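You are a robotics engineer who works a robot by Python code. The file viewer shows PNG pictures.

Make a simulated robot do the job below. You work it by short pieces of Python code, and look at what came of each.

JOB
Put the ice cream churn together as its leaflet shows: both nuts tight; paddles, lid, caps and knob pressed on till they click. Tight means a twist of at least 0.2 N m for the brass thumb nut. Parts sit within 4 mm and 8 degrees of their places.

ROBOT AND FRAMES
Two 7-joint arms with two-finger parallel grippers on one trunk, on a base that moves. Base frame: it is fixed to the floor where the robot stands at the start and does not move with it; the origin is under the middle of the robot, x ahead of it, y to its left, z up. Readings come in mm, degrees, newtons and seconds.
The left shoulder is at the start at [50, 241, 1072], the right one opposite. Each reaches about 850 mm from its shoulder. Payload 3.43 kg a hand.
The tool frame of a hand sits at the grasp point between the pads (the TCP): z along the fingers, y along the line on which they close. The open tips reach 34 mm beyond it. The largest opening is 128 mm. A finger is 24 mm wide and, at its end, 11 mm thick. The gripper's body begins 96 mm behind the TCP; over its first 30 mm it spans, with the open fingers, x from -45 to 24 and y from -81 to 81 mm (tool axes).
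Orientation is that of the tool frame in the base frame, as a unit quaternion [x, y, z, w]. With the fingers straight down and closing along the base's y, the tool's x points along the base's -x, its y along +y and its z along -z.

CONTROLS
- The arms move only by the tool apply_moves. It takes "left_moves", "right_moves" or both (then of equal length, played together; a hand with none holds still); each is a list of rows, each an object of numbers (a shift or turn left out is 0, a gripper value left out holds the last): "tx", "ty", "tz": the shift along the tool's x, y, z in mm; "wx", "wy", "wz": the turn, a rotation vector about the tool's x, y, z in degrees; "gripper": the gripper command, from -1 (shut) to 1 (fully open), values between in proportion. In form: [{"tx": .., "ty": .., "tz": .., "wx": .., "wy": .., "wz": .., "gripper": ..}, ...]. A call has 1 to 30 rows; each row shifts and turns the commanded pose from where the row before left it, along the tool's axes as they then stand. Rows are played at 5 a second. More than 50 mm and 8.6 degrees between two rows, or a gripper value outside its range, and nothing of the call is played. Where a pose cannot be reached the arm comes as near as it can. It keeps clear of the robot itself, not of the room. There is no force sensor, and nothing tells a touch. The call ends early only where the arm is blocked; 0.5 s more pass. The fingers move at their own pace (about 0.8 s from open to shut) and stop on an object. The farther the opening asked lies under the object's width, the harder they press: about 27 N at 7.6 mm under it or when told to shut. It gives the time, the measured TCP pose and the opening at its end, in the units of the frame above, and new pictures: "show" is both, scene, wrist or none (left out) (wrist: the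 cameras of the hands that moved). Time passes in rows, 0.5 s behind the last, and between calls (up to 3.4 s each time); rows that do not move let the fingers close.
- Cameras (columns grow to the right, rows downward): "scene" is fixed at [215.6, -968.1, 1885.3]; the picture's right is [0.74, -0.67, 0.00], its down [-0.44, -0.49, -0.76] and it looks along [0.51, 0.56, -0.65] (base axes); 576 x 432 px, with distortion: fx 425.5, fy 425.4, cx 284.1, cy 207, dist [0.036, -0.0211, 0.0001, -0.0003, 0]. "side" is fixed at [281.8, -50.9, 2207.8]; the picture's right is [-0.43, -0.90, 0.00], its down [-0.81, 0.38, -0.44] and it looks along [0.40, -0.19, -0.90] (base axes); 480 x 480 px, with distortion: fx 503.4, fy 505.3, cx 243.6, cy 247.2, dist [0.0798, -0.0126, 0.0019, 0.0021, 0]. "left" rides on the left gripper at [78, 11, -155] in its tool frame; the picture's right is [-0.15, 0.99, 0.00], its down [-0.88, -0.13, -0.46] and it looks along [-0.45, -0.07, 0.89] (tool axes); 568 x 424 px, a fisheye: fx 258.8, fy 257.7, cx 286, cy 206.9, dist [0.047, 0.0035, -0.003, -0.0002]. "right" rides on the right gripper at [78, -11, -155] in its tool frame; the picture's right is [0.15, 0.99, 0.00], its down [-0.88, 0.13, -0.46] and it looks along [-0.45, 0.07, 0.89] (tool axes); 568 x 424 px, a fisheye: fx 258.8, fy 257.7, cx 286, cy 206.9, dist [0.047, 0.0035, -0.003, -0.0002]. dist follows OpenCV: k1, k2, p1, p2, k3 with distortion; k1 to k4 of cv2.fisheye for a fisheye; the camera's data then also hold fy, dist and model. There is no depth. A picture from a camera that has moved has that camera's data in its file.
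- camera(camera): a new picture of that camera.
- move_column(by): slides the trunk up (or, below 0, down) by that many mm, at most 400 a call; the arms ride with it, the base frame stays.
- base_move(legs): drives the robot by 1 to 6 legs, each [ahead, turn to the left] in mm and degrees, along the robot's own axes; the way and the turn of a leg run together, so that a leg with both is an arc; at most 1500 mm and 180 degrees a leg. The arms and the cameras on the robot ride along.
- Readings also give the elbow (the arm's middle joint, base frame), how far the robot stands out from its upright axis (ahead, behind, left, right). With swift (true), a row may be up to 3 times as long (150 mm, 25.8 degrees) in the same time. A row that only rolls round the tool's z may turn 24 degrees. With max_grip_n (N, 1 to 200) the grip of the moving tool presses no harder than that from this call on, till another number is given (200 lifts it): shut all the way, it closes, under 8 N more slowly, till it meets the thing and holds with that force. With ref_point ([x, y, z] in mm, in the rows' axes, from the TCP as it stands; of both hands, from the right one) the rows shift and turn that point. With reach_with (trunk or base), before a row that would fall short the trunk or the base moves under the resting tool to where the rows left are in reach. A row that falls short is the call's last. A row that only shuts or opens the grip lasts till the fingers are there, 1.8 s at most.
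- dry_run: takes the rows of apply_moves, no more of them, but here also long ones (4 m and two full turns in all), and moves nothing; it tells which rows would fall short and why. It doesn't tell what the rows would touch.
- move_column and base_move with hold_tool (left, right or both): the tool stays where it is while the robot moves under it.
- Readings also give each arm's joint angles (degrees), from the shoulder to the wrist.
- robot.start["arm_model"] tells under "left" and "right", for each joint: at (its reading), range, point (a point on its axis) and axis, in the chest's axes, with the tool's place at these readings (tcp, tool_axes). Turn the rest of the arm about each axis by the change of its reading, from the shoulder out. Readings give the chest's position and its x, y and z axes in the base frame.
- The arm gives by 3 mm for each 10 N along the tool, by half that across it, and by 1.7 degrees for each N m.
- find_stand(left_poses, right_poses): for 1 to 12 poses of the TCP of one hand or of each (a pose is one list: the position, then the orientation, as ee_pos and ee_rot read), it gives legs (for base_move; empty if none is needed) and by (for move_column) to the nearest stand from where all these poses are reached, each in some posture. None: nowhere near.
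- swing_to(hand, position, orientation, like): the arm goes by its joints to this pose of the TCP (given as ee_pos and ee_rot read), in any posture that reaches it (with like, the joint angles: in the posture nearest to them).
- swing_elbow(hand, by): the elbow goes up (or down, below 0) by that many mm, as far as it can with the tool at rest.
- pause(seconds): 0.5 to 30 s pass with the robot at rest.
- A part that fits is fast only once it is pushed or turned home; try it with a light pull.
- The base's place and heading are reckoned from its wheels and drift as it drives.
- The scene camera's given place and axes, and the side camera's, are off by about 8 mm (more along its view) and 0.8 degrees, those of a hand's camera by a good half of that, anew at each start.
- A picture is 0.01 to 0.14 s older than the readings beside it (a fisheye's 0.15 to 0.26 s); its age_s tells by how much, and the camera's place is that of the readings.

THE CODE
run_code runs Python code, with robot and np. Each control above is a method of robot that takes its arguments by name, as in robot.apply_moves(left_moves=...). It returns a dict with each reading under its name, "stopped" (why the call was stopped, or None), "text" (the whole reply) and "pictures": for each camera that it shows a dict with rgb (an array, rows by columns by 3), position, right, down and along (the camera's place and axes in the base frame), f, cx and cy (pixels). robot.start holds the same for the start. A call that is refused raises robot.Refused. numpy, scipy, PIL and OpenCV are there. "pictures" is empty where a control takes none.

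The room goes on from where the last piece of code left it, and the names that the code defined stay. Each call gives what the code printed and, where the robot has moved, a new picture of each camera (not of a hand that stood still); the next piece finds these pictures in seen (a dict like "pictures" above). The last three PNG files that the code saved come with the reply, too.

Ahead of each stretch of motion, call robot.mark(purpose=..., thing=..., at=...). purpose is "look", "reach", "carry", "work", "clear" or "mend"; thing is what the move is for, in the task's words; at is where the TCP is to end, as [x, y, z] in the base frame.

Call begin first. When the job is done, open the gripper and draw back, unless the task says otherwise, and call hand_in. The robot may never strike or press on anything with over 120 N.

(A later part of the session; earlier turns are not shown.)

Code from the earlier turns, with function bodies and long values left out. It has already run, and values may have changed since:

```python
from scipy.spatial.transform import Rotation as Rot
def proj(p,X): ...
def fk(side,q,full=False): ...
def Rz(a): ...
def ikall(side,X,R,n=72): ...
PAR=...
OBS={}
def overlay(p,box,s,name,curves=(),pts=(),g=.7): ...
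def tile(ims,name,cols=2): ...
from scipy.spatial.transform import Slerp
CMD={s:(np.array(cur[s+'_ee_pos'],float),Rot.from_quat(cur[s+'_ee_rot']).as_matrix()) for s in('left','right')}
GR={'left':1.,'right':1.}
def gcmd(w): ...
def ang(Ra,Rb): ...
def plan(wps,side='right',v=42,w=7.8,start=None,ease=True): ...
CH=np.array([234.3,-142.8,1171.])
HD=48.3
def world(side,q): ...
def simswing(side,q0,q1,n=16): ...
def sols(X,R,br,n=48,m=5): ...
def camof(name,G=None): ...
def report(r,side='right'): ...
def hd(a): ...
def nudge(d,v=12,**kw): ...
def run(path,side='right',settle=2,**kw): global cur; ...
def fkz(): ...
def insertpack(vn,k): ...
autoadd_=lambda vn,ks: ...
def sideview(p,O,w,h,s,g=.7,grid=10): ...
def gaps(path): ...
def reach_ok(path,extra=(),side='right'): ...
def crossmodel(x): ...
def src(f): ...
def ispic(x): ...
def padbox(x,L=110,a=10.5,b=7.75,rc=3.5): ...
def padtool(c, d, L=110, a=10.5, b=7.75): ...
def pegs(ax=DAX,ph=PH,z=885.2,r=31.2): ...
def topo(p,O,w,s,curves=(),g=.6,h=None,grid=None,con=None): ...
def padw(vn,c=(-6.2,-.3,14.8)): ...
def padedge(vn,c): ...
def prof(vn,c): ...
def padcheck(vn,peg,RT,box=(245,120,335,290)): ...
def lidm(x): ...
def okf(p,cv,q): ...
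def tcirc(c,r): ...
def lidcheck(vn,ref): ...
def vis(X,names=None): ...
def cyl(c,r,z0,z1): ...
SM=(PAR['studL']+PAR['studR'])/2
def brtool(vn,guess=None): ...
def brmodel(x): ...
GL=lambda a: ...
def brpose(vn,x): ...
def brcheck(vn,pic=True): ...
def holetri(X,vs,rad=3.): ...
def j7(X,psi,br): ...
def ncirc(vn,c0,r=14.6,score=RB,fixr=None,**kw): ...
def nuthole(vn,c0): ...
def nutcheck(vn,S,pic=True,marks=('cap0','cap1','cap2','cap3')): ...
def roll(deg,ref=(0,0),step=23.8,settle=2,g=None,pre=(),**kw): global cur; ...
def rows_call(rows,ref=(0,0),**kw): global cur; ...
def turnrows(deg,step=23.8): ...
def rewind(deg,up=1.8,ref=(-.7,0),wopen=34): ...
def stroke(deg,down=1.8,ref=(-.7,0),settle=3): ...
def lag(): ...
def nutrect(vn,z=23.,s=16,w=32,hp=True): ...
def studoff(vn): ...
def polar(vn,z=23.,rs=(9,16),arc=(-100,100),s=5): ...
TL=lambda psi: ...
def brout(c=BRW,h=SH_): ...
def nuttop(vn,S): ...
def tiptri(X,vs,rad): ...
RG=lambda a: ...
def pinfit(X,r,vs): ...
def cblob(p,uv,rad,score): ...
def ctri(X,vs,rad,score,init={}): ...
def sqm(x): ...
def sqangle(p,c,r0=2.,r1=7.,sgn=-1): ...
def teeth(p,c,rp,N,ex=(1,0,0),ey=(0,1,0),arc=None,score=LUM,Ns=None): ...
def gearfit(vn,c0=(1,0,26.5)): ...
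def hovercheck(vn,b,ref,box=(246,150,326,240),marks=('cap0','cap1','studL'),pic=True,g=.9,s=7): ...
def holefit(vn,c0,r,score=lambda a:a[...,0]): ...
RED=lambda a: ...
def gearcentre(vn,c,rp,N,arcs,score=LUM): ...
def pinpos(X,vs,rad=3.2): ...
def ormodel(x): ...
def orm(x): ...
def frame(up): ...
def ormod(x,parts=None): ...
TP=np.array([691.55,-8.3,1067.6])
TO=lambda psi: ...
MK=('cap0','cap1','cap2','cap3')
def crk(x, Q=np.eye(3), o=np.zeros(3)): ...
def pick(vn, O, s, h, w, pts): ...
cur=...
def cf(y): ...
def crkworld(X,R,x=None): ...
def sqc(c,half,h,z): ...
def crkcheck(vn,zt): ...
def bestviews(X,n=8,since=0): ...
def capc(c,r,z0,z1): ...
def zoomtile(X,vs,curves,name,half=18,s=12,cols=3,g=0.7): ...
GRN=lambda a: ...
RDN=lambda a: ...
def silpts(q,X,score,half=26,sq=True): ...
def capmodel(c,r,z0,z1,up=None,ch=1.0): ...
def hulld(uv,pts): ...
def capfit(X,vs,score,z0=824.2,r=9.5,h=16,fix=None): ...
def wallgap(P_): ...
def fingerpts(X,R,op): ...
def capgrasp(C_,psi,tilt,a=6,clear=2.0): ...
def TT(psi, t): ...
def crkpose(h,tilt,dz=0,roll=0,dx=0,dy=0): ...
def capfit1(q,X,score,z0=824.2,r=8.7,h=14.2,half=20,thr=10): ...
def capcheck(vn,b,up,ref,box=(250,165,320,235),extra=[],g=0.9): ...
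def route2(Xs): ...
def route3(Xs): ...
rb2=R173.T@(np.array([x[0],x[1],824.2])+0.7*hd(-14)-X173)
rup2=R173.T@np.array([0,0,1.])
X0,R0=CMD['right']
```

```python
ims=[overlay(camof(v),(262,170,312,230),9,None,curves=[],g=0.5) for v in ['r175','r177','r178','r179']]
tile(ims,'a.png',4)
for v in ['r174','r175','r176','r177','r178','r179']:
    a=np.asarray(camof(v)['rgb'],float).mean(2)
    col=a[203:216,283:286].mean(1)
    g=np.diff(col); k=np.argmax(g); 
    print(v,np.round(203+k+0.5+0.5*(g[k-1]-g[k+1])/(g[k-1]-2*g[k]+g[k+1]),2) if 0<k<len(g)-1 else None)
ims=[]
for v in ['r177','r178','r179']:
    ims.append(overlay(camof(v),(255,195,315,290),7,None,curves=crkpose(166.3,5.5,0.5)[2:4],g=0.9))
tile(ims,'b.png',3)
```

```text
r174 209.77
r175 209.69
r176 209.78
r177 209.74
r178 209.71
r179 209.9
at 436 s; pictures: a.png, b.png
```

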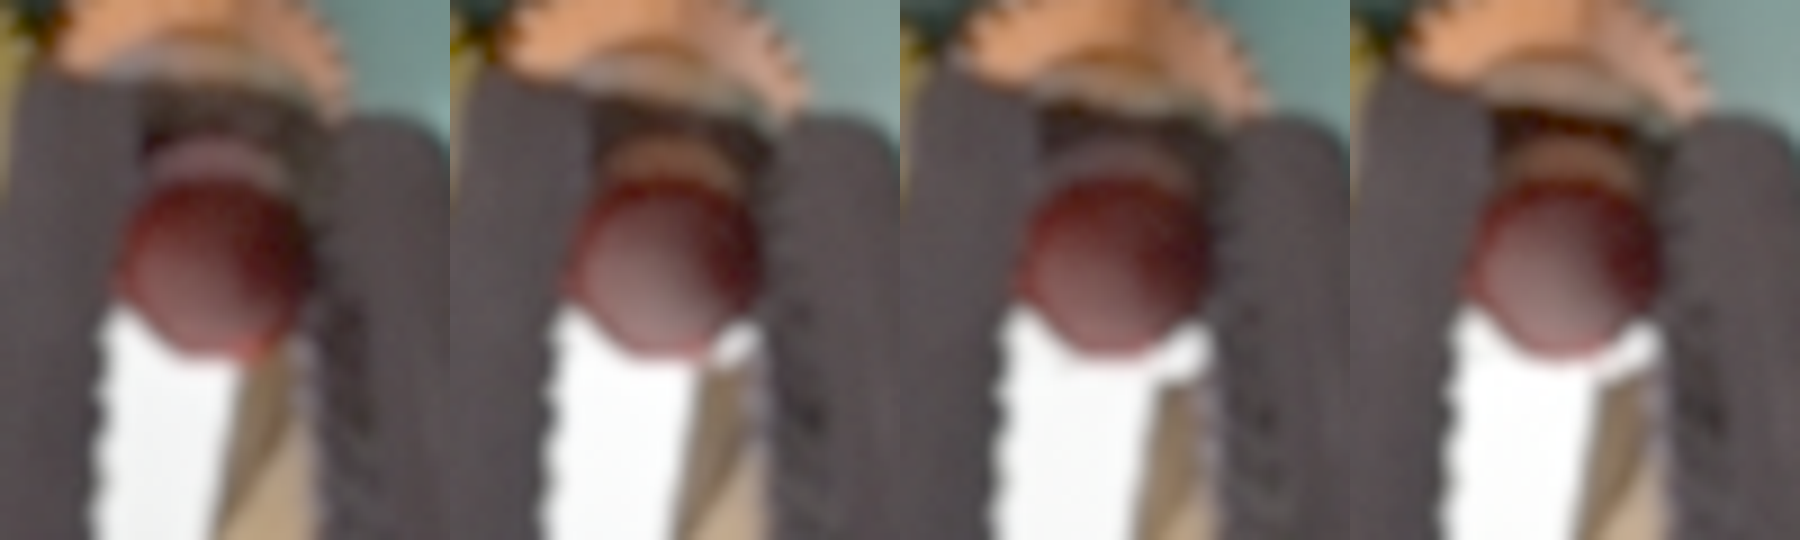

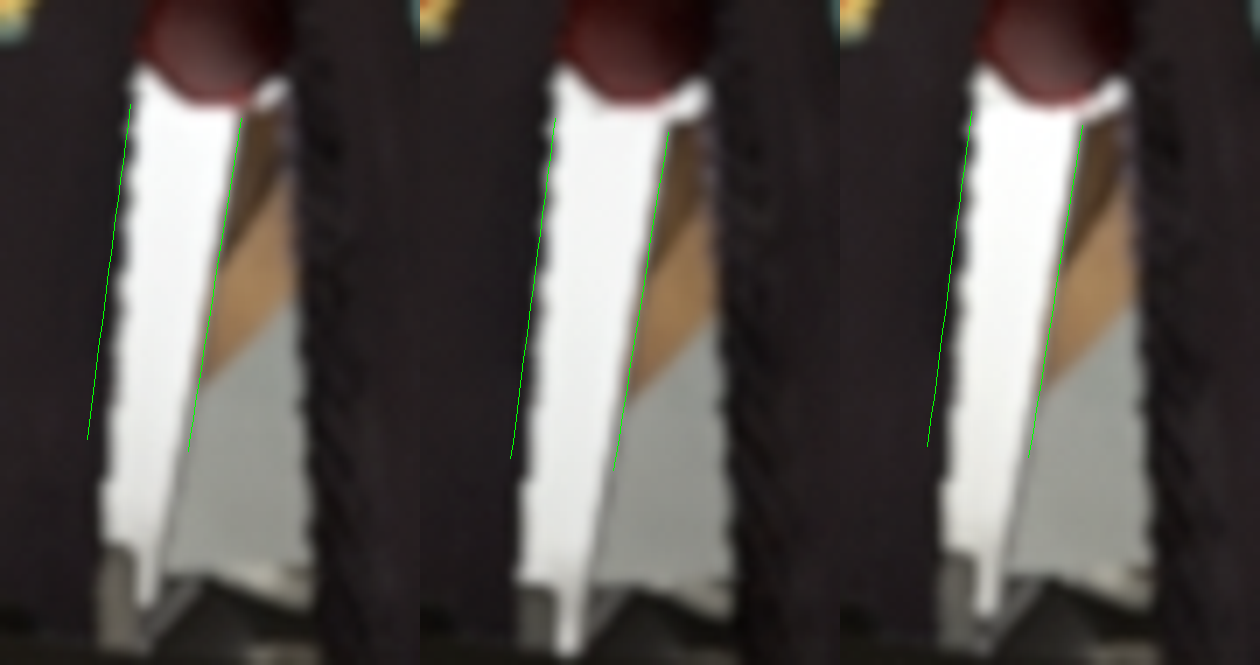

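```python
def crkpt(t,loc,h=166.3):
    Q=Rz(h)@Rot.from_rotvec([0,t,0],degrees=True).as_matrix()
    piv=np.array([10.5,0,-12.])
    return np.array([TP[0],TP[1],1055.3])+Rz(h)@piv+Q@(np.array(loc,float)-piv)
for v in ['r175','r176','r177','r178','r179']:
    q=camof(v); a=np.asarray(q['rgb'],float).mean(2)
    u0=np.ravel(proj(q,crkpt(4,[86.5,0,-5])))
    col=a[264:286,271:273].mean(1); g=-np.diff(col); k=np.argmax(g)
    e=264+k+0.5+0.5*(g[k-1]-g[k+1])/(g[k-1]-2*g[k]+g[k+1])
    print(v,round(e,2),[np.round(np.ravel(proj(q,crkpt(t,[86.5,0,-5])))[1],1) for t in(0,2,4,6)],np.round(u0))
```

```text
r175 267.28 [np.float64(271.0), np.float64(269.9), np.float64(268.7), np.float64(267.4)] [272. 269.]
r176 269.67 [np.float64(273.6), np.float64(272.5), np.float64(271.2), np.float64(269.9)] [272. 271.]
r177 271.99 [np.float64(276.2), np.float64(274.9), np.float64(273.7), np.float64(272.3)] [272. 274.]
r178 277.84 [np.float64(279.2), np.float64(277.9), np.float64(276.6), np.float64(275.2)] [273. 277.]
r179 273.06 [np.float64(277.1), np.float64(275.9), np.float64(274.6), np.float64(273.3)] [272. 275.]
at 436 s; pictures: none, as the robot has not moved
```

```python
robot.mark(purpose='mend',thing='red cap',at=[float(v) for v in CMD['right'][0]+np.array([0,0,10.])])
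nudge([0.2,0.4,10.0],v=5)
d=capcheck('r180',rb2,rup2,TP)
```

```text
t 436.8 stop None pos [ 690.    -7.2 1108.4] err [ 0.03  0.6  -2.54] fkerr [ 0.42  0.14 -4.06] rerr [ 0.11  0.4  -0.22] open 17.1 q [123.5, 49.6, -98.4, 111.8, -72.7, 104.4, 123.0] elbow [735.6, -278.7, 1287.5] chestz 1171.7
r180 fkz -4.1 offset [0.53 0.25 1.83] rot err [ 0.06  0.29 -0.19] n [-0.56 -0.12  0.81 -0.01  0.01 -0.01]
up [ 0. -0.  1.]
at 437 s; pictures: scene, right, side, a.png
```

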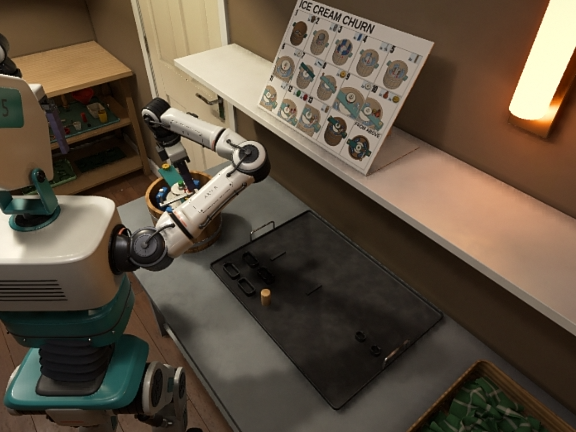

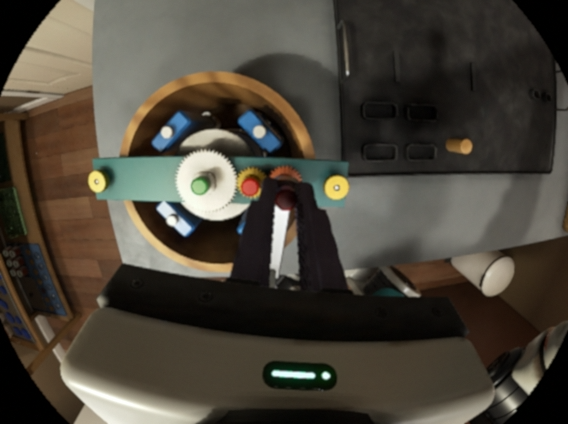

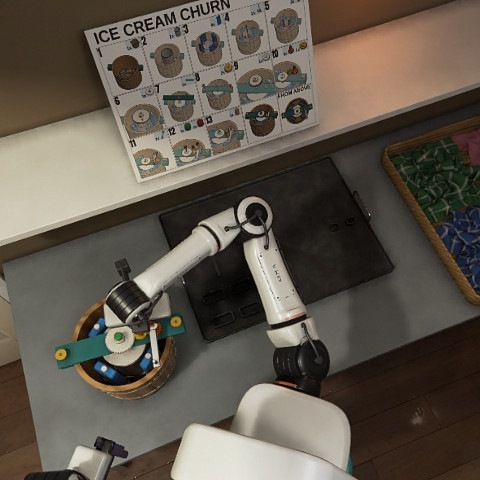

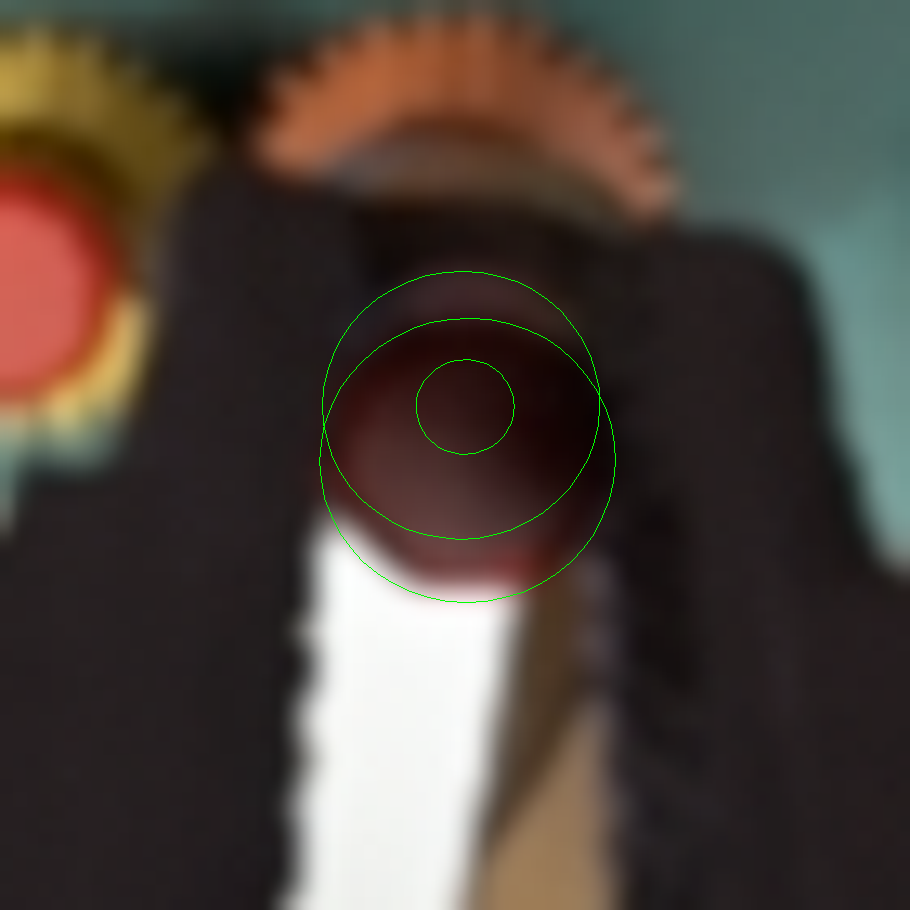

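```python
robot.mark(purpose='work',thing='red cap',at=[float(v) for v in CMD['right'][0]+np.array([0,0,-14.])])
nudge([0.0,0.0,-9.5],v=3.5)
d=capcheck('r181',rb2,rup2,TP)
def sag(v):
    q=camof(v); a=np.asarray(q['rgb'],float).mean(2)
    col=a[262:286,271:273].mean(1); g=-np.diff(col); k=np.argmax(g)
    e=262+k+0.5+0.5*(g[k-1]-g[k+1])/(g[k-1]-2*g[k]+g[k+1])
    ts=np.array([8,6,4,2,0,-2.]); ys=[np.ravel(proj(q,crkpt(t,[86.5,0,-5])))[1] for t in ts]
    return round(float(np.interp(e,ys,ts)),2)
print('sag',sag('r180'),sag('r181'))
```

```text
t 437.9 stop None pos [ 690.6   -8.4 1101.5] err [ 0.63 -0.6   0.06] fkerr [ 0.06 -0.76 -2.81] rerr [ 0.11  0.4  -0.22] open 17.1 q [122.7, 50.1, -98.7, 112.8, -73.4, 103.6, 123.4] elbow [733.2, -280.8, 1284.7] chestz 1171.7
r181 fkz -2.8 offset [ 0.31 -0.28 -5.61] rot err [ 0.1   0.36 -0.13] n [-0.91  0.31  1.16  0.02  0.03  0.01]
up [ 0. -0.  1.]
sag 6.76 6.71
at 438 s; pictures: scene, right, side, a.png
```

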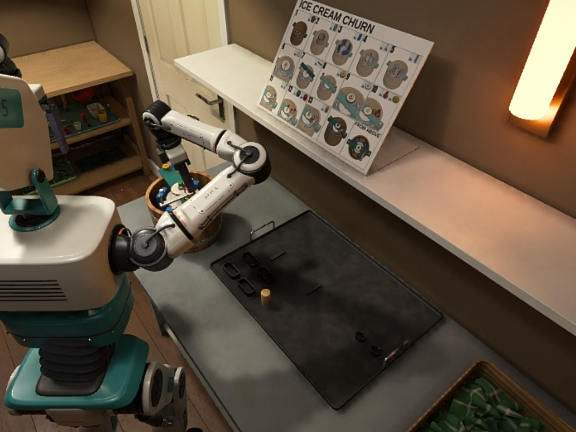

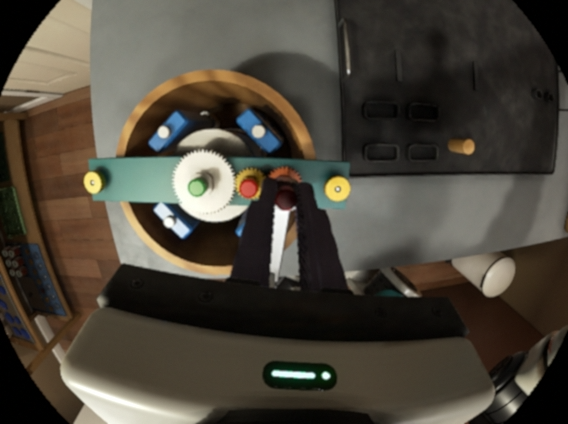

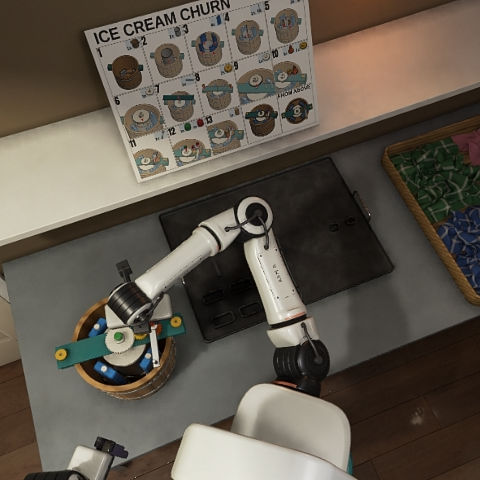

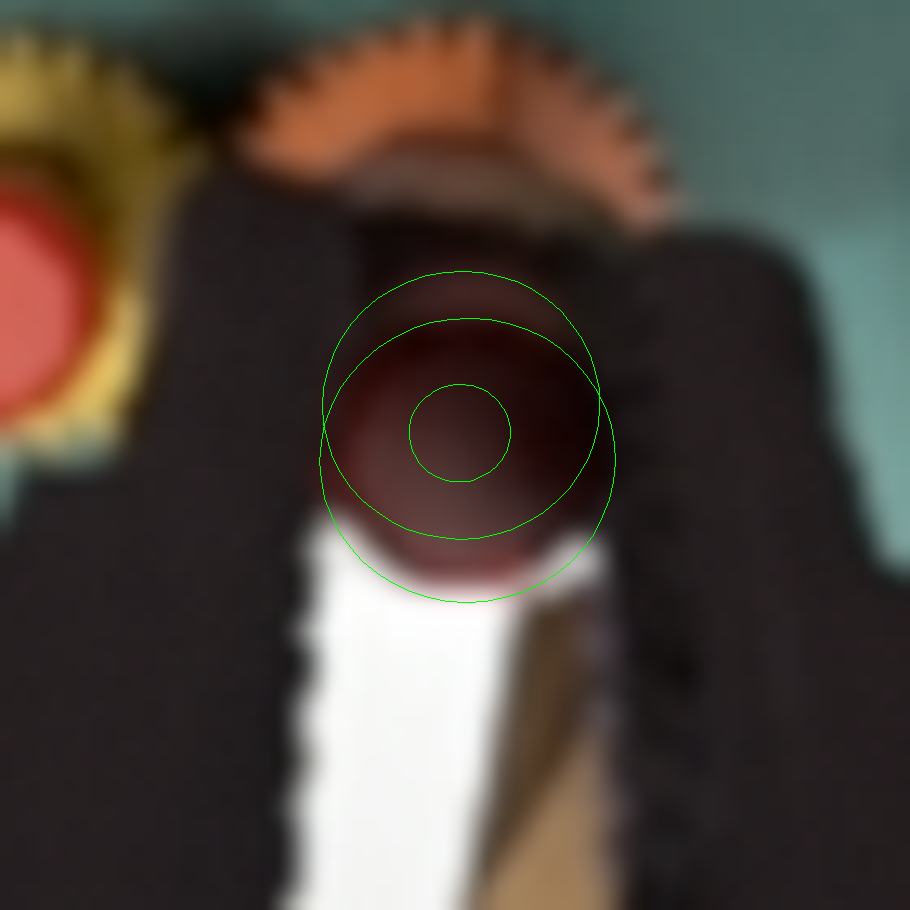

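```python
nudge([0.4,0.0,-12],v=3.5)
d=capcheck('r182',rb2,rup2,TP); print('sag',sag('r182'))
nudge([0.5,-0.1,-5.5],v=3)
d=capcheck('r183',rb2,rup2,TP); print('sag',sag('r183'))
```

```text
t 439.2 stop None pos [ 688.8   -8.2 1095.1] err [-1.57 -0.4   5.66] fkerr [0.4  0.19 2.65] rerr [ 0.07  0.06 -0.21] open 17.1 q [121.9, 50.2, -98.9, 113.3, -74.3, 103.0, 123.7] elbow [738.1, -279.8, 1285.7] chestz 1171.9
r182 fkz 2.7 offset [ -0.41  -0.13 -11.53] rot err [ 0.05  0.08 -0.2 ] n [-1.75 -0.26  1.55 -0.01  0.05 -0.02]
up [-0. -0.  1.]
sag 1.94
t 440.1 stop None pos [ 689.6   -8.8 1092.8] err [-1.27 -0.9   8.86] fkerr [0.28 0.43 6.09] rerr [ 0.41 -0.09 -0.29] open 17.1 q [121.7, 50.5, -98.9, 113.8, -74.8, 102.6, 124.0] elbow [735.9, -278.9, 1284.9] chestz 1171.9
r183 fkz 6.1 offset [ -0.06  -0.17 -13.86] rot err [ 0.43 -0.07 -0.24] n [-1.5  -0.53  1.38 -0.01  0.03  0.02]
up [-0.   -0.01  1.  ]
sag 2.64
at 440 s; pictures: scene, right, side, a.png
```

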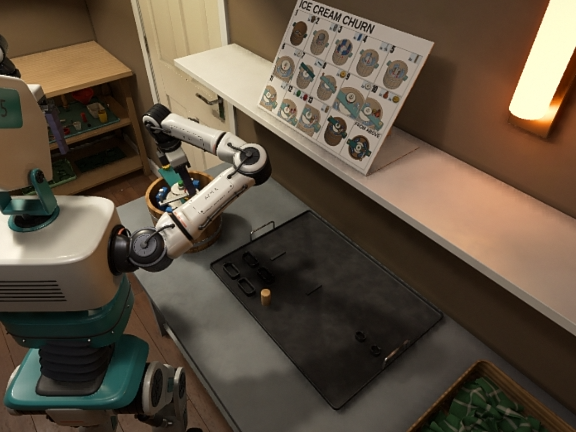

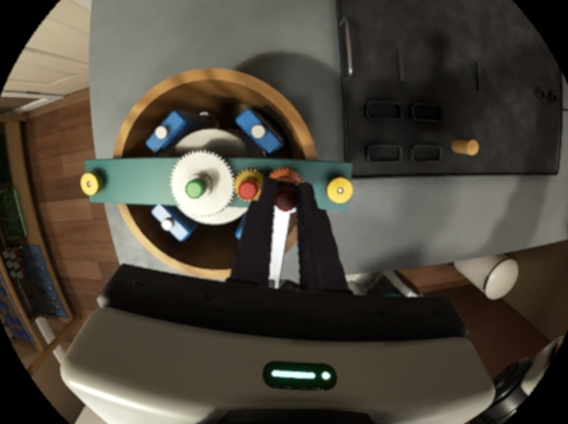

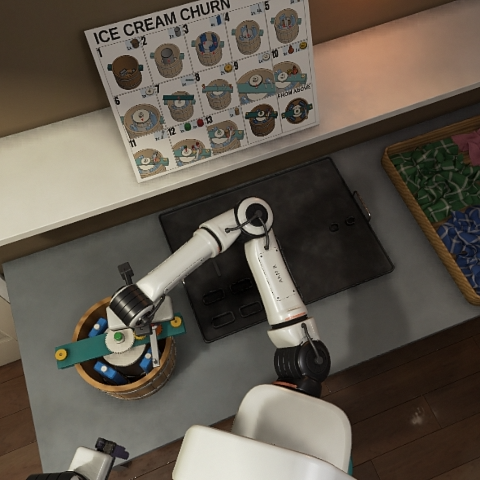

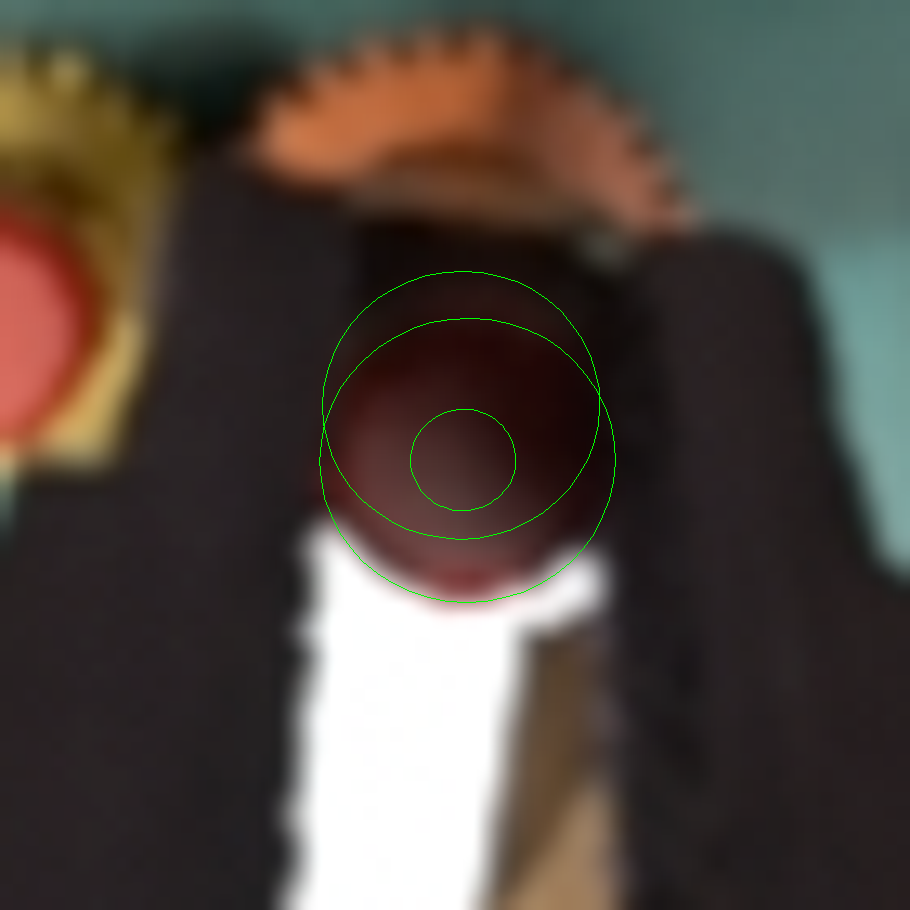

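```python
nudge([-0.9,0.0,11.2],v=4)
d=capcheck('r184',rb2,rup2,TP); print('sag',sag('r184'))
nudge([0,0.0,2.0],v=3)
d=capcheck('r185',rb2,rup2,TP); print('sag',sag('r185'))
```

```text
t 441.3 stop None pos [ 689.8   -8.7 1092.8] err [-0.17 -0.8  -2.34] fkerr [-0.73 -0.01 -3.67] rerr [ 0.21  0.27 -0.21] open 17.1 q [121.8, 50.3, -98.7, 113.8, -74.4, 102.9, 124.1] elbow [738.8, -279.8, 1282.0] chestz 1172.3
r184 fkz -3.7 offset [ -0.12  -0.22 -13.72] rot err [ 0.18  0.19 -0.2 ] n [-0.66  0.03  0.55 -0.02 -0.01 -0.01]
up [ 0. -0.  1.]
sag 2.36
t 442.0 stop None pos [ 689.9   -8.7 1092.8] err [-0.07 -0.8  -4.34] fkerr [-0.1  -0.58 -5.56] rerr [ 0.11  0.4  -0.22] open 17.1 q [121.8, 50.5, -98.7, 113.7, -74.3, 102.9, 123.9] elbow [737.7, -280.2, 1280.8] chestz 1172.3
r185 fkz -5.6 offset [ -0.34  -0.07 -13.46] rot err [ 0.11  0.32 -0.15] n [-1.1   0.9   1.14  0.    0.02 -0.08]
up [ 0. -0.  1.]
sag 1.82
at 442 s; pictures: scene, side, a.png
```

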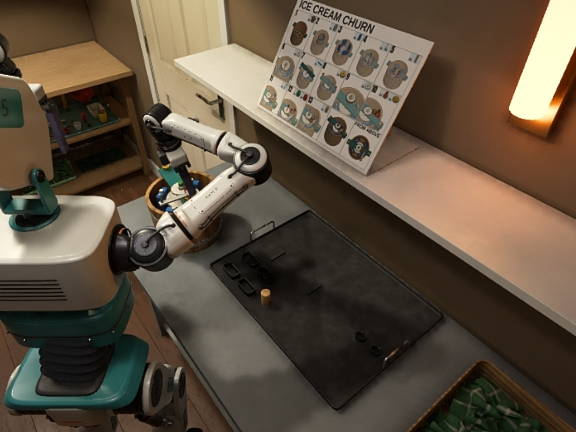

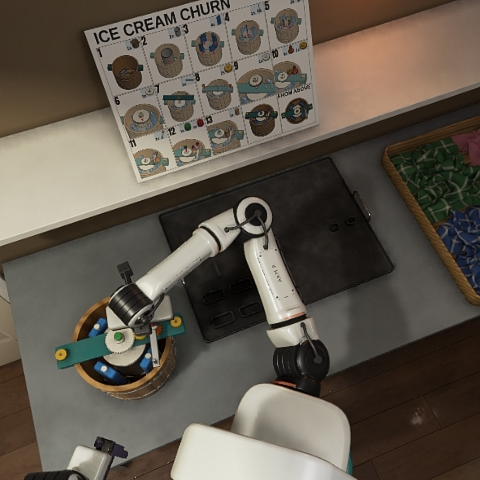

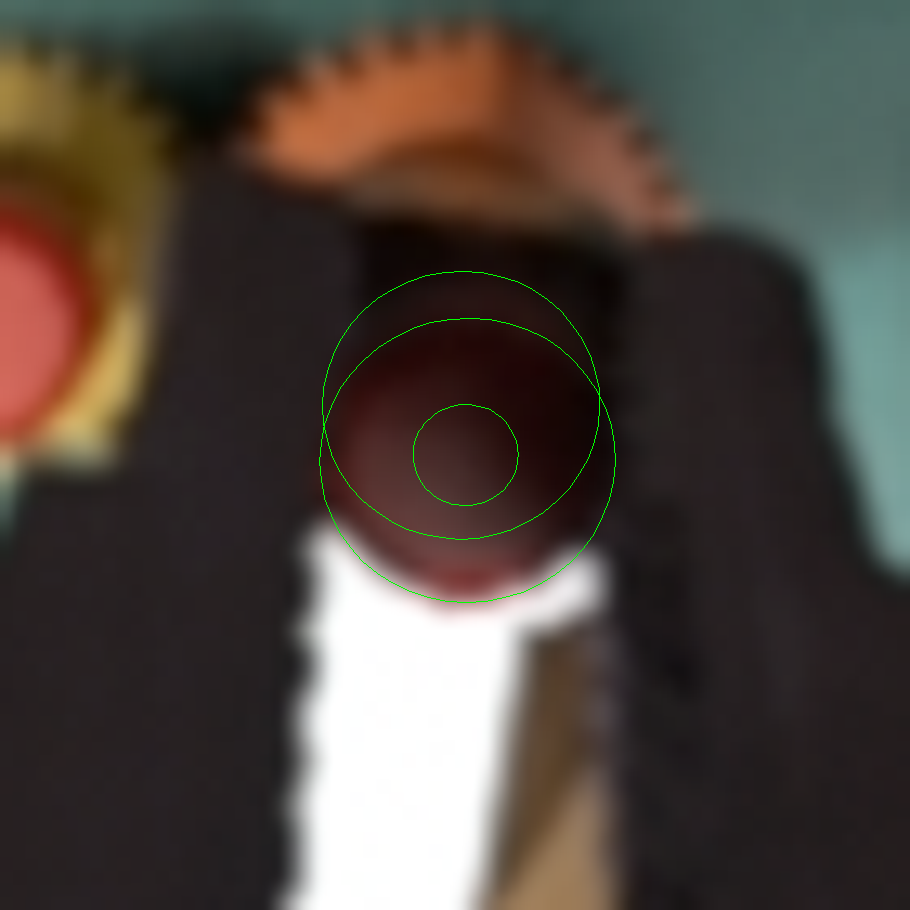

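```python
robot.mark(purpose='clear',thing='red cap',at=[float(v) for v in CMD['right'][0]+np.array([0,0,27.])])
nudge([0,0,-3.2],v=5,settle=0)
r=robot.apply_moves(right_moves=[{'gripper':gcmd(30)}]); GR['right']=gcmd(30); report(r)
nudge([0,0,30],v=18)
d=hovercheck('r186',rb2,TP,marks=MK,pic=False)
p=camof('r186')
overlay(p,(235,150,335,290),6.5,'a.png',curves=capc(TP,9,1056,1070)+crkpose(166.3,2,0.3)[2:],g=0.85)
print(CMD['left'], [k for k in PAR if not (k[0] in 'r' and k[1:].isdigit()) and not k.startswith('n_r')][:80])
```

```text
t 442.5 stop None pos [ 689.8   -8.7 1092.8] err [-0.17 -0.8  -1.14] fkerr [-0.12 -0.29 -3.03] rerr [ 0.31  0.15 -0.19] open 17.1 q [121.7, 50.4, -98.7, 113.8, -74.5, 102.9, 124.1] elbow [737.0, -281.7, 1281.6] chestz 1172.6
t 443.3 stop None pos [ 690.   -10.5 1092. ] err [ 0.03 -2.6  -1.94] fkerr [-0.02 -0.87 -4.02] rerr [ 0.31  0.15 -0.19] open 29.9 q [121.6, 50.6, -98.7, 114.0, -74.6, 102.8, 124.0] elbow [736.5, -282.1, 1278.5] chestz 1172.3
t 444.2 stop None pos [ 689.6   -8.8 1122.4] err [-0.37 -0.9  -1.54] fkerr [-0.79 -0.67 -3.86] rerr [ 0.31  0.15 -0.19] open 29.9 q [124.0, 49.2, -96.7, 110.8, -71.8, 106.3, 122.8] elbow [734.9, -276.3, 1292.4] chestz 1172.4
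r186 fkz -3.9 offset [ 0.21 -0.47 15.23] rot err [ 0.23  0.13 -0.16] n [-0.33  0.22  0.67  0.   -0.01 -0.  ]
(array([ 371.1,  154.3, 1298.8]), array([[-0.67, -0.75,  0.  ],
       [-0.75,  0.67,  0.  ],
       [-0.  , -0.  , -1.  ]])) ['he_right', 'he_left', 'c_scene', 'c_side', 'st0', 'st1', 'n_l0', 'n_l1', 'n_l2', 'iceNL', 'iceNR', 'iceFL', 'iceFR', 'red1', 'red2', 'green', 'nutL', 'nutR', 'yellow', 'bh_L', 'bh_mid', 'bh_R', 'lid', 'gear', 'tabc', 'studL', 'studR', 'leafBL', 'leafBR', 'rimo', 'rimi', 'canrim', 'in_right', 'jo_right', 'in_left', 'jo_left', 'jg_right', 'jg_left', 'hw', 'canrim2', 'n_l10', 'tabc2', 'ring', 'canrim3', 'cano', 'cani', 'cap0', 'cap1', 'cap2', 'cap3']
at 444 s; pictures: scene, right, side, a.png
```

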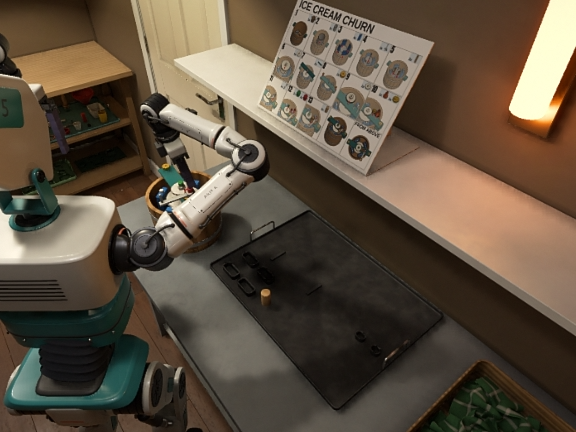

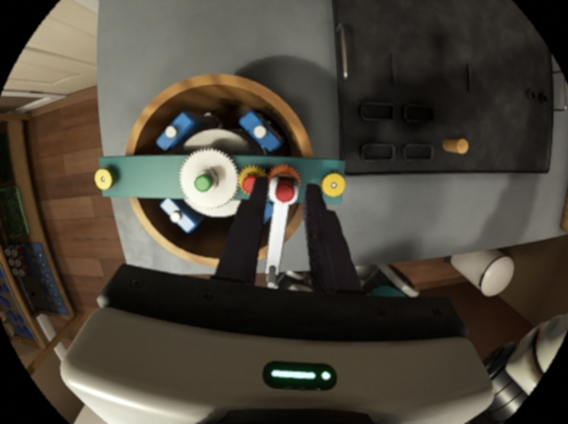

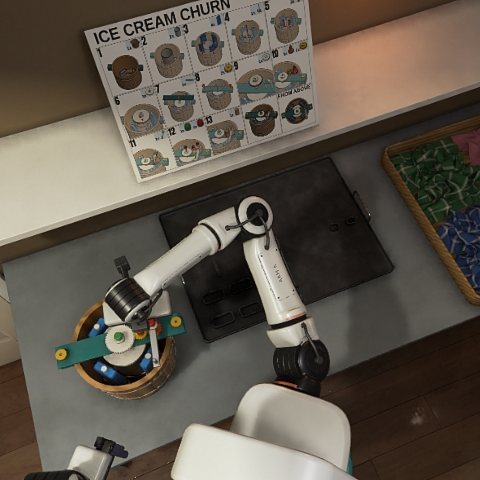

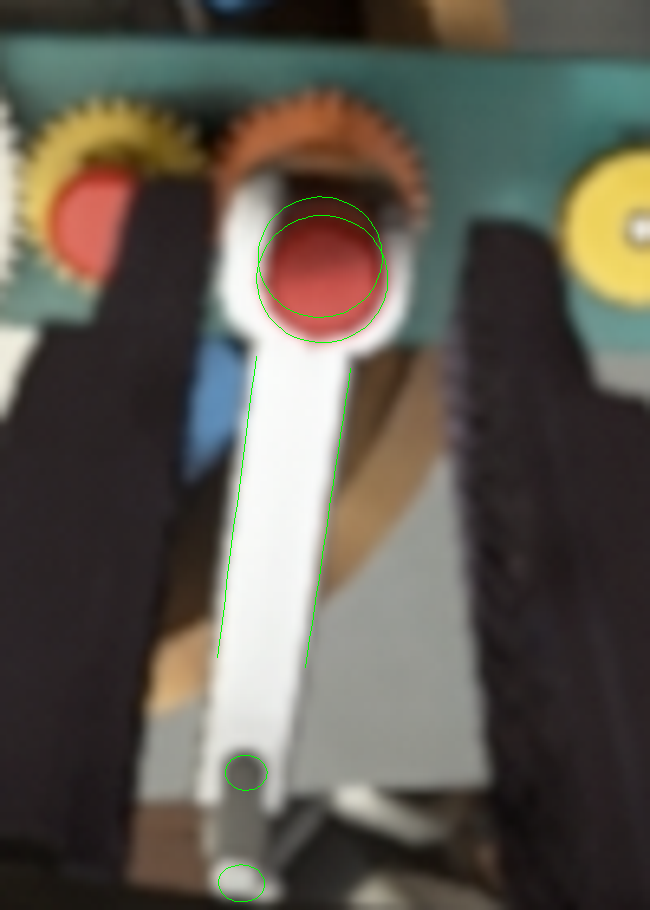

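```python
print(cur['left'].keys() if 'left' in cur else cur.keys())
print({k:(np.round(v,1) if not isinstance(v,(dict,str)) else v) for k,v in cur['left'].items()} if 'left' in cur else '')
print(PAR['he_left'],PAR['he_right'],PAR['in_left'],PAR['in_right'],PAR['jo_left'],PAR['jg_left'])
print([ (k,len(OBS[k])) if isinstance(OBS,dict) else None for k in ['l0','l1','l2','l10'] if isinstance(OBS,dict) and k in OBS])
CH_=166.3
PINB=crkpt(2,[90.7,0,-5]); PINT=crkpt(2,[90.7,0,26.8]); print(PINB,PINT)
RLc=np.column_stack([[0,0,1.],np.cross(-hd(CH_),[0,0,1.]),-hd(CH_)]); print(RLc,np.linalg.det(RLc))
XLc=PINB+24.5*hd(CH_)+np.array([0,0,-13.]); print(XLc)
XLp=XLc+38*hd(CH_)
print(CH,HD)
```

```text
dict_keys(['stopped', 'text', 't', 'left_ee_pos', 'left_ee_rot', 'left_gripper_width', 'left_joint angles', 'left_elbow', 'right_ee_pos', 'right_ee_rot', 'right_gripper_width', 'right_joint angles', 'right_elbow', "right joints allow a turn about the tool's z of", 'trunk travel left (down, up)', 'robot x, y, heading', 'stands out', 'chest position', 'chest axes', 'pictures'])

[ 1.88  0.05 -3.9  -0.12 -0.28 -0.1 ] [ 9.01 -1.79 -3.86 -0.06 -0.35 -0.03] [ 0.23 -0.17 -0.38  0.04 -0.02  0.  ] [ 0.11 -0.1   0.04  0.11 -0.06 -0.01] [0. 0. 0. 0. 0. 0. 0.] [0. 0. 0. 0. 0. 0. 0.]
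[]
[ 603.24   13.23 1047.5 ] [ 602.16   13.49 1079.28]
[[ 0.   -0.24  0.97]
 [ 0.   -0.97 -0.24]
 [ 1.    0.   -0.  ]] 1.0
[ 579.44   19.03 1034.5 ]
[ 234.3 -142.8 1171. ] 48.3
at 444 s; pictures: none, as the robot has not moved
```

```python
print({k:cur[k] for k in ['left_ee_pos','left_ee_rot','left_joint angles','left_elbow','chest position','stands out']})
print([j['range'] for j in robot.start['arm_model']['left']['joints']] if 'joints' in robot.start['arm_model']['left'] else robot.start['arm_model']['left'].keys())
HDm=Rz(48.3)
def lsols(X,R,n=36):
    s=ikall('left',HDm.T@(X-np.array(CH)),HDm.T@R,n)
    return s
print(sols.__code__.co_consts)
s=lsols(XLc,RLc)
for q,m,e in s:
    if m>3: print(np.round(q),round(m),np.round(HDm@e+CH))
```

```text
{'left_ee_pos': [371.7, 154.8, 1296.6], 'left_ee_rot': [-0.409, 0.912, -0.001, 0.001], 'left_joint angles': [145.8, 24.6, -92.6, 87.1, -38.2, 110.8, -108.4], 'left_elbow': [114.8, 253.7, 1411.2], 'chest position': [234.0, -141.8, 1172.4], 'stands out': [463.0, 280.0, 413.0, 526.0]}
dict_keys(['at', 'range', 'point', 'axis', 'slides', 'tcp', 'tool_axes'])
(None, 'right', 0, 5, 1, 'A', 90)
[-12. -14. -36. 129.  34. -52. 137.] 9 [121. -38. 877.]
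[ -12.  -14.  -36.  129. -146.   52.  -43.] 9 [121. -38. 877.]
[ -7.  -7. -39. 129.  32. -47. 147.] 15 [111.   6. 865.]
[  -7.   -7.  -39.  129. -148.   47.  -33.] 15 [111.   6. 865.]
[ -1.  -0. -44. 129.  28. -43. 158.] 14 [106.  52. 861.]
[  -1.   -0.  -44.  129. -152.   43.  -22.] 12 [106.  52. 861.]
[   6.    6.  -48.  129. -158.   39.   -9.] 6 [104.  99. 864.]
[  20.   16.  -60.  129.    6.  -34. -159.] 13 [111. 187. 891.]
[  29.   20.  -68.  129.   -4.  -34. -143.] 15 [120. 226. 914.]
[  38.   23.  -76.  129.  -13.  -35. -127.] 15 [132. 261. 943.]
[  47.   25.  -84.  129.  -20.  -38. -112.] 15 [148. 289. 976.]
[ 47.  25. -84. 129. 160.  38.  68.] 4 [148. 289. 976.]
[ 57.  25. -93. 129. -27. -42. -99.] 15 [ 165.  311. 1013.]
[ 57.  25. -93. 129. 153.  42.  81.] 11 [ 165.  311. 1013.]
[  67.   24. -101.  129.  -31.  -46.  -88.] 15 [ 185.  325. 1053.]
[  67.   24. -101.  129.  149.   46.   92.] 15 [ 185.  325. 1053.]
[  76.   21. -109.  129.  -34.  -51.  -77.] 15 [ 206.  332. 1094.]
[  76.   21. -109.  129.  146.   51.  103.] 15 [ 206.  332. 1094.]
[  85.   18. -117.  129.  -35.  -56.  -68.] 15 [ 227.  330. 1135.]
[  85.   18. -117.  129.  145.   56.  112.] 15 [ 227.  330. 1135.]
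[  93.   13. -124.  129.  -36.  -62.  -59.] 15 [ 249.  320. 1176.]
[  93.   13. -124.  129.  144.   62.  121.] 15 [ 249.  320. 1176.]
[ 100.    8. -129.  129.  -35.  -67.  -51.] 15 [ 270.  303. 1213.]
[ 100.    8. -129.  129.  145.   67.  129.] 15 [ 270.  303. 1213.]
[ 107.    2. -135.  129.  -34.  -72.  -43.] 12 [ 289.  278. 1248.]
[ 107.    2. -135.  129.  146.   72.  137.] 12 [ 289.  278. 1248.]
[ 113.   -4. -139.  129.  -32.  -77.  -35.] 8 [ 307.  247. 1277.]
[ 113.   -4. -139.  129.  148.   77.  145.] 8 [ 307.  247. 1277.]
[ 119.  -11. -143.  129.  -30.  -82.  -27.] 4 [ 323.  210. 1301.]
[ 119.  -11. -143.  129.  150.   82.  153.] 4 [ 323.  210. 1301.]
at 444 s; pictures: none, as the robot has not moved
```

```python
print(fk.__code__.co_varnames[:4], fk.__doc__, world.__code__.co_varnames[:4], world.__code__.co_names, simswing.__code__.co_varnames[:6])
qL0=np.array(cur['left_joint angles'])
o=fk('left',qL0); print(type(o),[np.shape(v) for v in o])
```

```text
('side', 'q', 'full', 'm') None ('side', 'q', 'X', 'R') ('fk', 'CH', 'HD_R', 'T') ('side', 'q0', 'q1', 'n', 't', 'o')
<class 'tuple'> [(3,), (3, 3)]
at 444 s; pictures: none, as the robot has not moved
```

```python
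print(world('left',qL0)[0],CMD['left'][0])
cands=[(q,m,e) for q,m,e in lsols(XLp,RLc,72) if m>5 and q[5]<0 and -60<q[4]<0]
for q,m,e in cands[::2]: print(np.round(q),round(m),np.round(HDm@e+CH))
qLp=min(cands,key=lambda t:abs(t[0][0]-80))[0]
for t in np.linspace(0,1,13):
    X,R=world('left',qL0+(qLp-qL0)*t)
    tip=X+34.5*R[:,2]
    print(round(t,2),np.round(X),'z',np.round(R[:,2],2),'x',np.round(R[:,0],2),'wrist',np.round(X-236*R[:,2]),'tip r',round(np.linalg.norm(tip[:2]-SM[:2])),round(tip[2]))
```

```text
[ 371.44  154.35 1296.03] [ 371.1  154.3 1298.8]
[  25.   27.  -66.  136.   -4.  -33. -143.] 8 [ 81. 234. 917.]
[  35.   30.  -75.  136.  -14.  -35. -126.] 8 [ 94. 270. 946.]
[  46.   32.  -85.  136.  -23.  -38. -111.] 8 [110. 299. 980.]
[ 56.  32. -94. 136. -30. -42. -98.] 8 [ 130.  322. 1018.]
[  67.   30. -104.  136.  -34.  -47.  -87.] 8 [ 152.  337. 1058.]
[  77.   27. -113.  136.  -37.  -53.  -77.] 8 [ 176.  344. 1099.]
[  86.   23. -121.  136.  -39.  -58.  -68.] 8 [ 201.  342. 1139.]
[  94.   18. -128.  136.  -40.  -64.  -60.] 8 [ 226.  333. 1179.]
[ 101.   12. -133.  136.  -39.  -70.  -52.] 8 [ 251.  315. 1216.]
[ 107.    6. -139.  136.  -38.  -76.  -44.] 8 [ 274.  290. 1250.]
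Traceback (most recent call last):
  File "code298", line 7, in <module>
    X,R=world('left',qL0+(qLp-qL0)*t)
    ^^^
ValueError: too many values to unpack (expected 2)
at 444 s; pictures: none, as the robot has not moved
```

```python
for t in np.linspace(0,1,13):
    X,R=world('left',qL0+(qLp-qL0)*t)[:2]
    tip=X+34.5*R[:,2]
    print(round(t,2),np.round(X),'z',np.round(R[:,2],2),'x',np.round(R[:,0],2),'wrist',np.round(X-236*R[:,2]),'tip r',round(np.linalg.norm(tip[:2]-SM[:2])),round(tip[2]))
```

```text
0.0 [ 371.  154. 1296.] z [ 0.  0. -1.] x [-0.66 -0.75 -0.  ] wrist [ 371.  154. 1532.] tip r 342 1262
0.08 [ 419.  139. 1251.] z [ 0.09 -0.13 -0.99] x [-0.63 -0.77  0.04] wrist [ 398.  170. 1484.] tip r 288 1217
0.17 [ 461.  119. 1210.] z [ 0.18 -0.26 -0.95] x [-0.59 -0.8   0.11] wrist [ 418.  181. 1434.] tip r 240 1177
0.25 [ 495.   97. 1173.] z [ 0.27 -0.39 -0.88] x [-0.55 -0.81  0.19] wrist [ 432.  188. 1382.] tip r 200 1143
0.33 [ 522.   73. 1142.] z [ 0.35 -0.5  -0.79] x [-0.5  -0.82  0.29] wrist [ 440.  191. 1329.] tip r 170 1115
0.42 [ 544.   49. 1117.] z [ 0.43 -0.59 -0.68] x [-0.44 -0.8   0.41] wrist [ 441.  188. 1278.] tip r 152 1094
0.5 [ 559.   28. 1098.] z [ 0.52 -0.65 -0.56] x [-0.38 -0.76  0.53] wrist [ 437.  182. 1229.] tip r 144 1079
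0.58 [ 569.   12. 1084.] z [ 0.6  -0.68 -0.42] x [-0.31 -0.69  0.65] wrist [ 427.  172. 1184.] tip r 142 1069
0.67 [ 574.    2. 1073.] z [ 0.69 -0.66 -0.29] x [-0.24 -0.59  0.77] wrist [ 411.  158. 1142.] tip r 142 1063
0.75 [ 574.   -2. 1064.] z [ 0.77 -0.61 -0.18] x [-0.17 -0.47  0.87] wrist [ 391.  142. 1106.] tip r 141 1058
0.83 [ 569.    2. 1056.] z [ 0.85 -0.51 -0.08] x [-0.1  -0.33  0.94] wrist [ 368.  123. 1076.] tip r 138 1053
0.92 [ 559.   12. 1047.] z [ 0.92 -0.39 -0.02] x [-0.05 -0.17  0.99] wrist [ 342.  104. 1052.] tip r 136 1046
1.0 [ 543.   28. 1035.] z [ 0.97 -0.24 -0.  ] x [-0. -0.  1.] wrist [ 313.   84. 1035.] tip r 138 1035
at 444 s; pictures: none, as the robot has not moved
```

```python
def lpath_fn(pw,N=400):
    ts=np.linspace(0,1,N); out=[]
    for t in ts:
        s=np.array([1-(1-t)**k if k>=1 else t**(1/k) for k in pw])
        q=qL0+(qLp-qL0)*s
        X,R=world('left',q)[:2]; out.append((X,R,q))
    return out
def showl(out,step=33):
    for X,R,q in out[::step]+[out[-1]]:
        tip=X+34.5*R[:,2]
        print(np.round(X),'z',np.round(R[:,2],2),'wrist',np.round(X-236*R[:,2]),'tip-pin',round(np.linalg.norm(tip-PINT)),round(np.linalg.norm((tip-PINB)[:2])),np.round(q))
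out=lpath_fn([1,1,1,2.2,1,0.9,1]); showl(out)
```

```text
[ 371.  154. 1296.] z [ 0.  0. -1.] wrist [ 371.  154. 1532.] tip-pin 326 271 [ 146.   25.  -93.   87.  -38.  111. -108.]
[ 393.  136. 1233.] z [-0.01 -0.07 -1.  ] wrist [ 396.  153. 1468.] tip-pin 269 243 [ 140.   25.  -95.   96.  -38.  100. -105.]
[ 410.  108. 1175.] z [ 0.   -0.18 -0.98] wrist [ 409.  151. 1407.] tip-pin 220 213 [ 135.   25.  -97.  103.  -38.   88. -102.]
[ 421.   72. 1126.] z [ 0.03 -0.32 -0.95] wrist [ 414.  147. 1349.] tip-pin 187 188 [130.  25. -99. 110. -38.  75. -99.]
[ 428.   33. 1089.] z [ 0.07 -0.46 -0.88] wrist [ 411.  142. 1297.] tip-pin 173 173 [ 124.   25. -101.  116.  -38.   62.  -96.]
[ 435.   -6. 1065.] z [ 0.13 -0.6  -0.79] wrist [ 403.  136. 1250.] tip-pin 173 169 [ 119.   25. -103.  121.  -38.   48.  -93.]
[ 443.  -40. 1053.] z [ 0.22 -0.72 -0.66] wrist [ 392.  130. 1209.] tip-pin 177 171 [ 114.   25. -105.  125.  -38.   34.  -90.]
[ 456.  -65. 1052.] z [ 0.32 -0.8  -0.51] wrist [ 380.  123. 1173.] tip-pin 177 172 [ 109.   25. -107.  129.  -38.   20.  -87.]
[ 474.  -77. 1056.] z [ 0.45 -0.82 -0.36] wrist [ 366.  116. 1141.] tip-pin 167 164 [ 103.   25. -109.  132.  -38.    6.  -84.]
[ 495.  -73. 1061.] z [ 0.6  -0.77 -0.22] wrist [ 353.  108. 1112.] tip-pin 145 143 [  98.   25. -111.  134.  -38.   -9.  -81.]
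[ 516.  -54. 1061.] z [ 0.75 -0.66 -0.1 ] wrist [ 340.  101. 1085.] tip-pin 111 109 [  93.   25. -113.  135.  -38.  -24.  -79.]
[ 534.  -21. 1054.] z [ 0.88 -0.48 -0.03] wrist [ 327.   93. 1060.] tip-pin 69 64 [  87.   25. -115.  136.  -38.  -39.  -76.]
[ 542.   24. 1037.] z [ 0.97 -0.26 -0.  ] wrist [ 314.   85. 1037.] tip-pin 50 28 [  82.   25. -117.  136.  -38.  -54.  -73.]
[ 543.   28. 1035.] z [ 0.97 -0.24 -0.  ] wrist [ 313.   84. 1035.] tip-pin 52 28 [  81.   25. -117.  136.  -38.  -55.  -72.]
at 444 s; pictures: none, as the robot has not moved
```

```python
XL0,RL0=CMD['left']
sl=Slerp([0,1],Rot.from_matrix([RL0,RLc]))
print(ang(RL0,RLc))
def lroute(Xend):
    return [(np.array([430,135,1215.]),sl(0.3).as_matrix(),80),(np.array([485,90,1120.]),sl(0.62).as_matrix(),45),(np.array([522,45,1055.]),sl(0.9).as_matrix(),30),(Xend,RLc,28)]
lp=plan(lroute(XLp),side='left',v=40,w=7.8)
print(len(lp)); print(reach_ok(lp,extra=[(XLc,RLc)],side='left'))
qq=qL0.copy()
for X,R,g in lp:
    s=[t for t in lsols(X,R,72) if t[1]>3]
    if s:
        q,m,e=min(s,key=lambda t:np.linalg.norm((t[0]-qq)*np.array([2,2,1.5,1,.7,.7,.5])))
        qq=q
    print(np.round(X),'z',np.round(R[:,2],2),'wrist',np.round(X-236*R[:,2]),np.round(qq),round(m),np.round(HDm@e+CH))
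```

```text
137.2893630457125
19
every row is in reach
True
[ 378.  153. 1290.] z [ 0.02 -0.06 -1.  ] wrist [ 373.  167. 1525.] [ 146.   25.  -95.   87.  -36.  108. -107.] 7 [ 110.  254. 1409.]
[ 389.  151. 1275.] z [ 0.06 -0.15 -0.99] wrist [ 375.  186. 1508.] [ 145.   27.  -98.   89.  -33.  102. -104.] 13 [ 104.  262. 1402.]
[ 400.  147. 1259.] z [ 0.11 -0.24 -0.97] wrist [ 375.  203. 1487.] [ 144.   30. -101.   92.  -31.   95. -101.] 20 [  97.  269. 1396.]
[ 411.  143. 1244.] z [ 0.16 -0.32 -0.94] wrist [ 374.  218. 1464.] [ 143.   32. -104.   95.  -28.   88.  -98.] 27 [  89.  277. 1388.]
[ 422.  139. 1228.] z [ 0.22 -0.39 -0.9 ] wrist [ 371.  230. 1439.] [ 143.   34. -106.   99.  -26.   81.  -95.] 27 [  81.  285. 1380.]
[ 432.  134. 1212.] z [ 0.28 -0.45 -0.85] wrist [ 366.  240. 1412.] [ 142.   36. -109.  103.  -25.   73.  -93.] 28 [  73.  292. 1371.]
[ 442.  128. 1195.] z [ 0.34 -0.5  -0.79] wrist [ 361.  247. 1383.] [ 140.   39. -112.  107.  -23.   65.  -91.] 30 [  65.  299. 1362.]
[ 452.  121. 1178.] z [ 0.41 -0.54 -0.73] wrist [ 355.  249. 1351.] [ 139.   41. -114.  112.  -22.   56.  -88.] 31 [  60.  306. 1351.]
[ 462.  112. 1161.] z [ 0.48 -0.57 -0.66] wrist [ 348.  248. 1318.] [ 137.   42. -116.  116.  -22.   46.  -86.] 28 [  56.  314. 1340.]
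[ 471.  104. 1145.] z [ 0.55 -0.59 -0.59] wrist [ 341.  243. 1284.] [ 134.   44. -117.  121.  -21.   37.  -85.] 23 [  54.  321. 1327.]
[ 480.   95. 1129.] z [ 0.62 -0.59 -0.52] wrist [ 334.  235. 1251.] [ 130.   45. -118.  125.  -21.   26.  -83.] 19 [  56.  329. 1314.]
[ 488.   87. 1114.] z [ 0.68 -0.58 -0.44] wrist [ 327.  224. 1218.] [ 126.   45. -119.  129.  -21.   16.  -83.] 15 [  60.  337. 1299.]
[ 495.   78. 1100.] z [ 0.74 -0.56 -0.37] wrist [ 320.  210. 1187.] [ 121.   45. -120.  133.  -16.    5.  -87.] 11 [  68.  345. 1281.]
[ 502.   69. 1087.] z [ 0.8  -0.52 -0.29] wrist [ 313.  193. 1156.] [ 115.   44. -120.  136.  -32.   -6.  -71.] 8 [  81.  352. 1261.]
[ 509.   60. 1075.] z [ 0.85 -0.48 -0.22] wrist [ 308.  173. 1126.] [ 108.   42. -119.  138.  -30.  -18.  -74.] 6 [  99.  359. 1236.]
[ 516.   51. 1063.] z [ 0.9  -0.42 -0.15] wrist [ 305.  150. 1097.] [ 105.   36. -124.  140.  -37.  -32.  -67.] 4 [ 131.  357. 1228.]
[ 525.   42. 1051.] z [ 0.93 -0.35 -0.08] wrist [ 305.  124. 1070.] [ 101.   29. -127.  139.  -39.  -47.  -63.] 5 [ 170.  351. 1214.]
[ 537.   32. 1039.] z [ 0.96 -0.27 -0.02] wrist [ 310.   97. 1045.] [  97.   21. -128.  137.  -40.  -60.  -59.] 7 [ 213.  338. 1196.]
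[ 543.   28. 1034.] z [ 0.97 -0.24  0.  ] wrist [ 313.   84. 1034.] [  94.   18. -128.  136.  -40.  -64.  -60.] 8 [ 226.  333. 1179.]
at 444 s; pictures: scene, side
```

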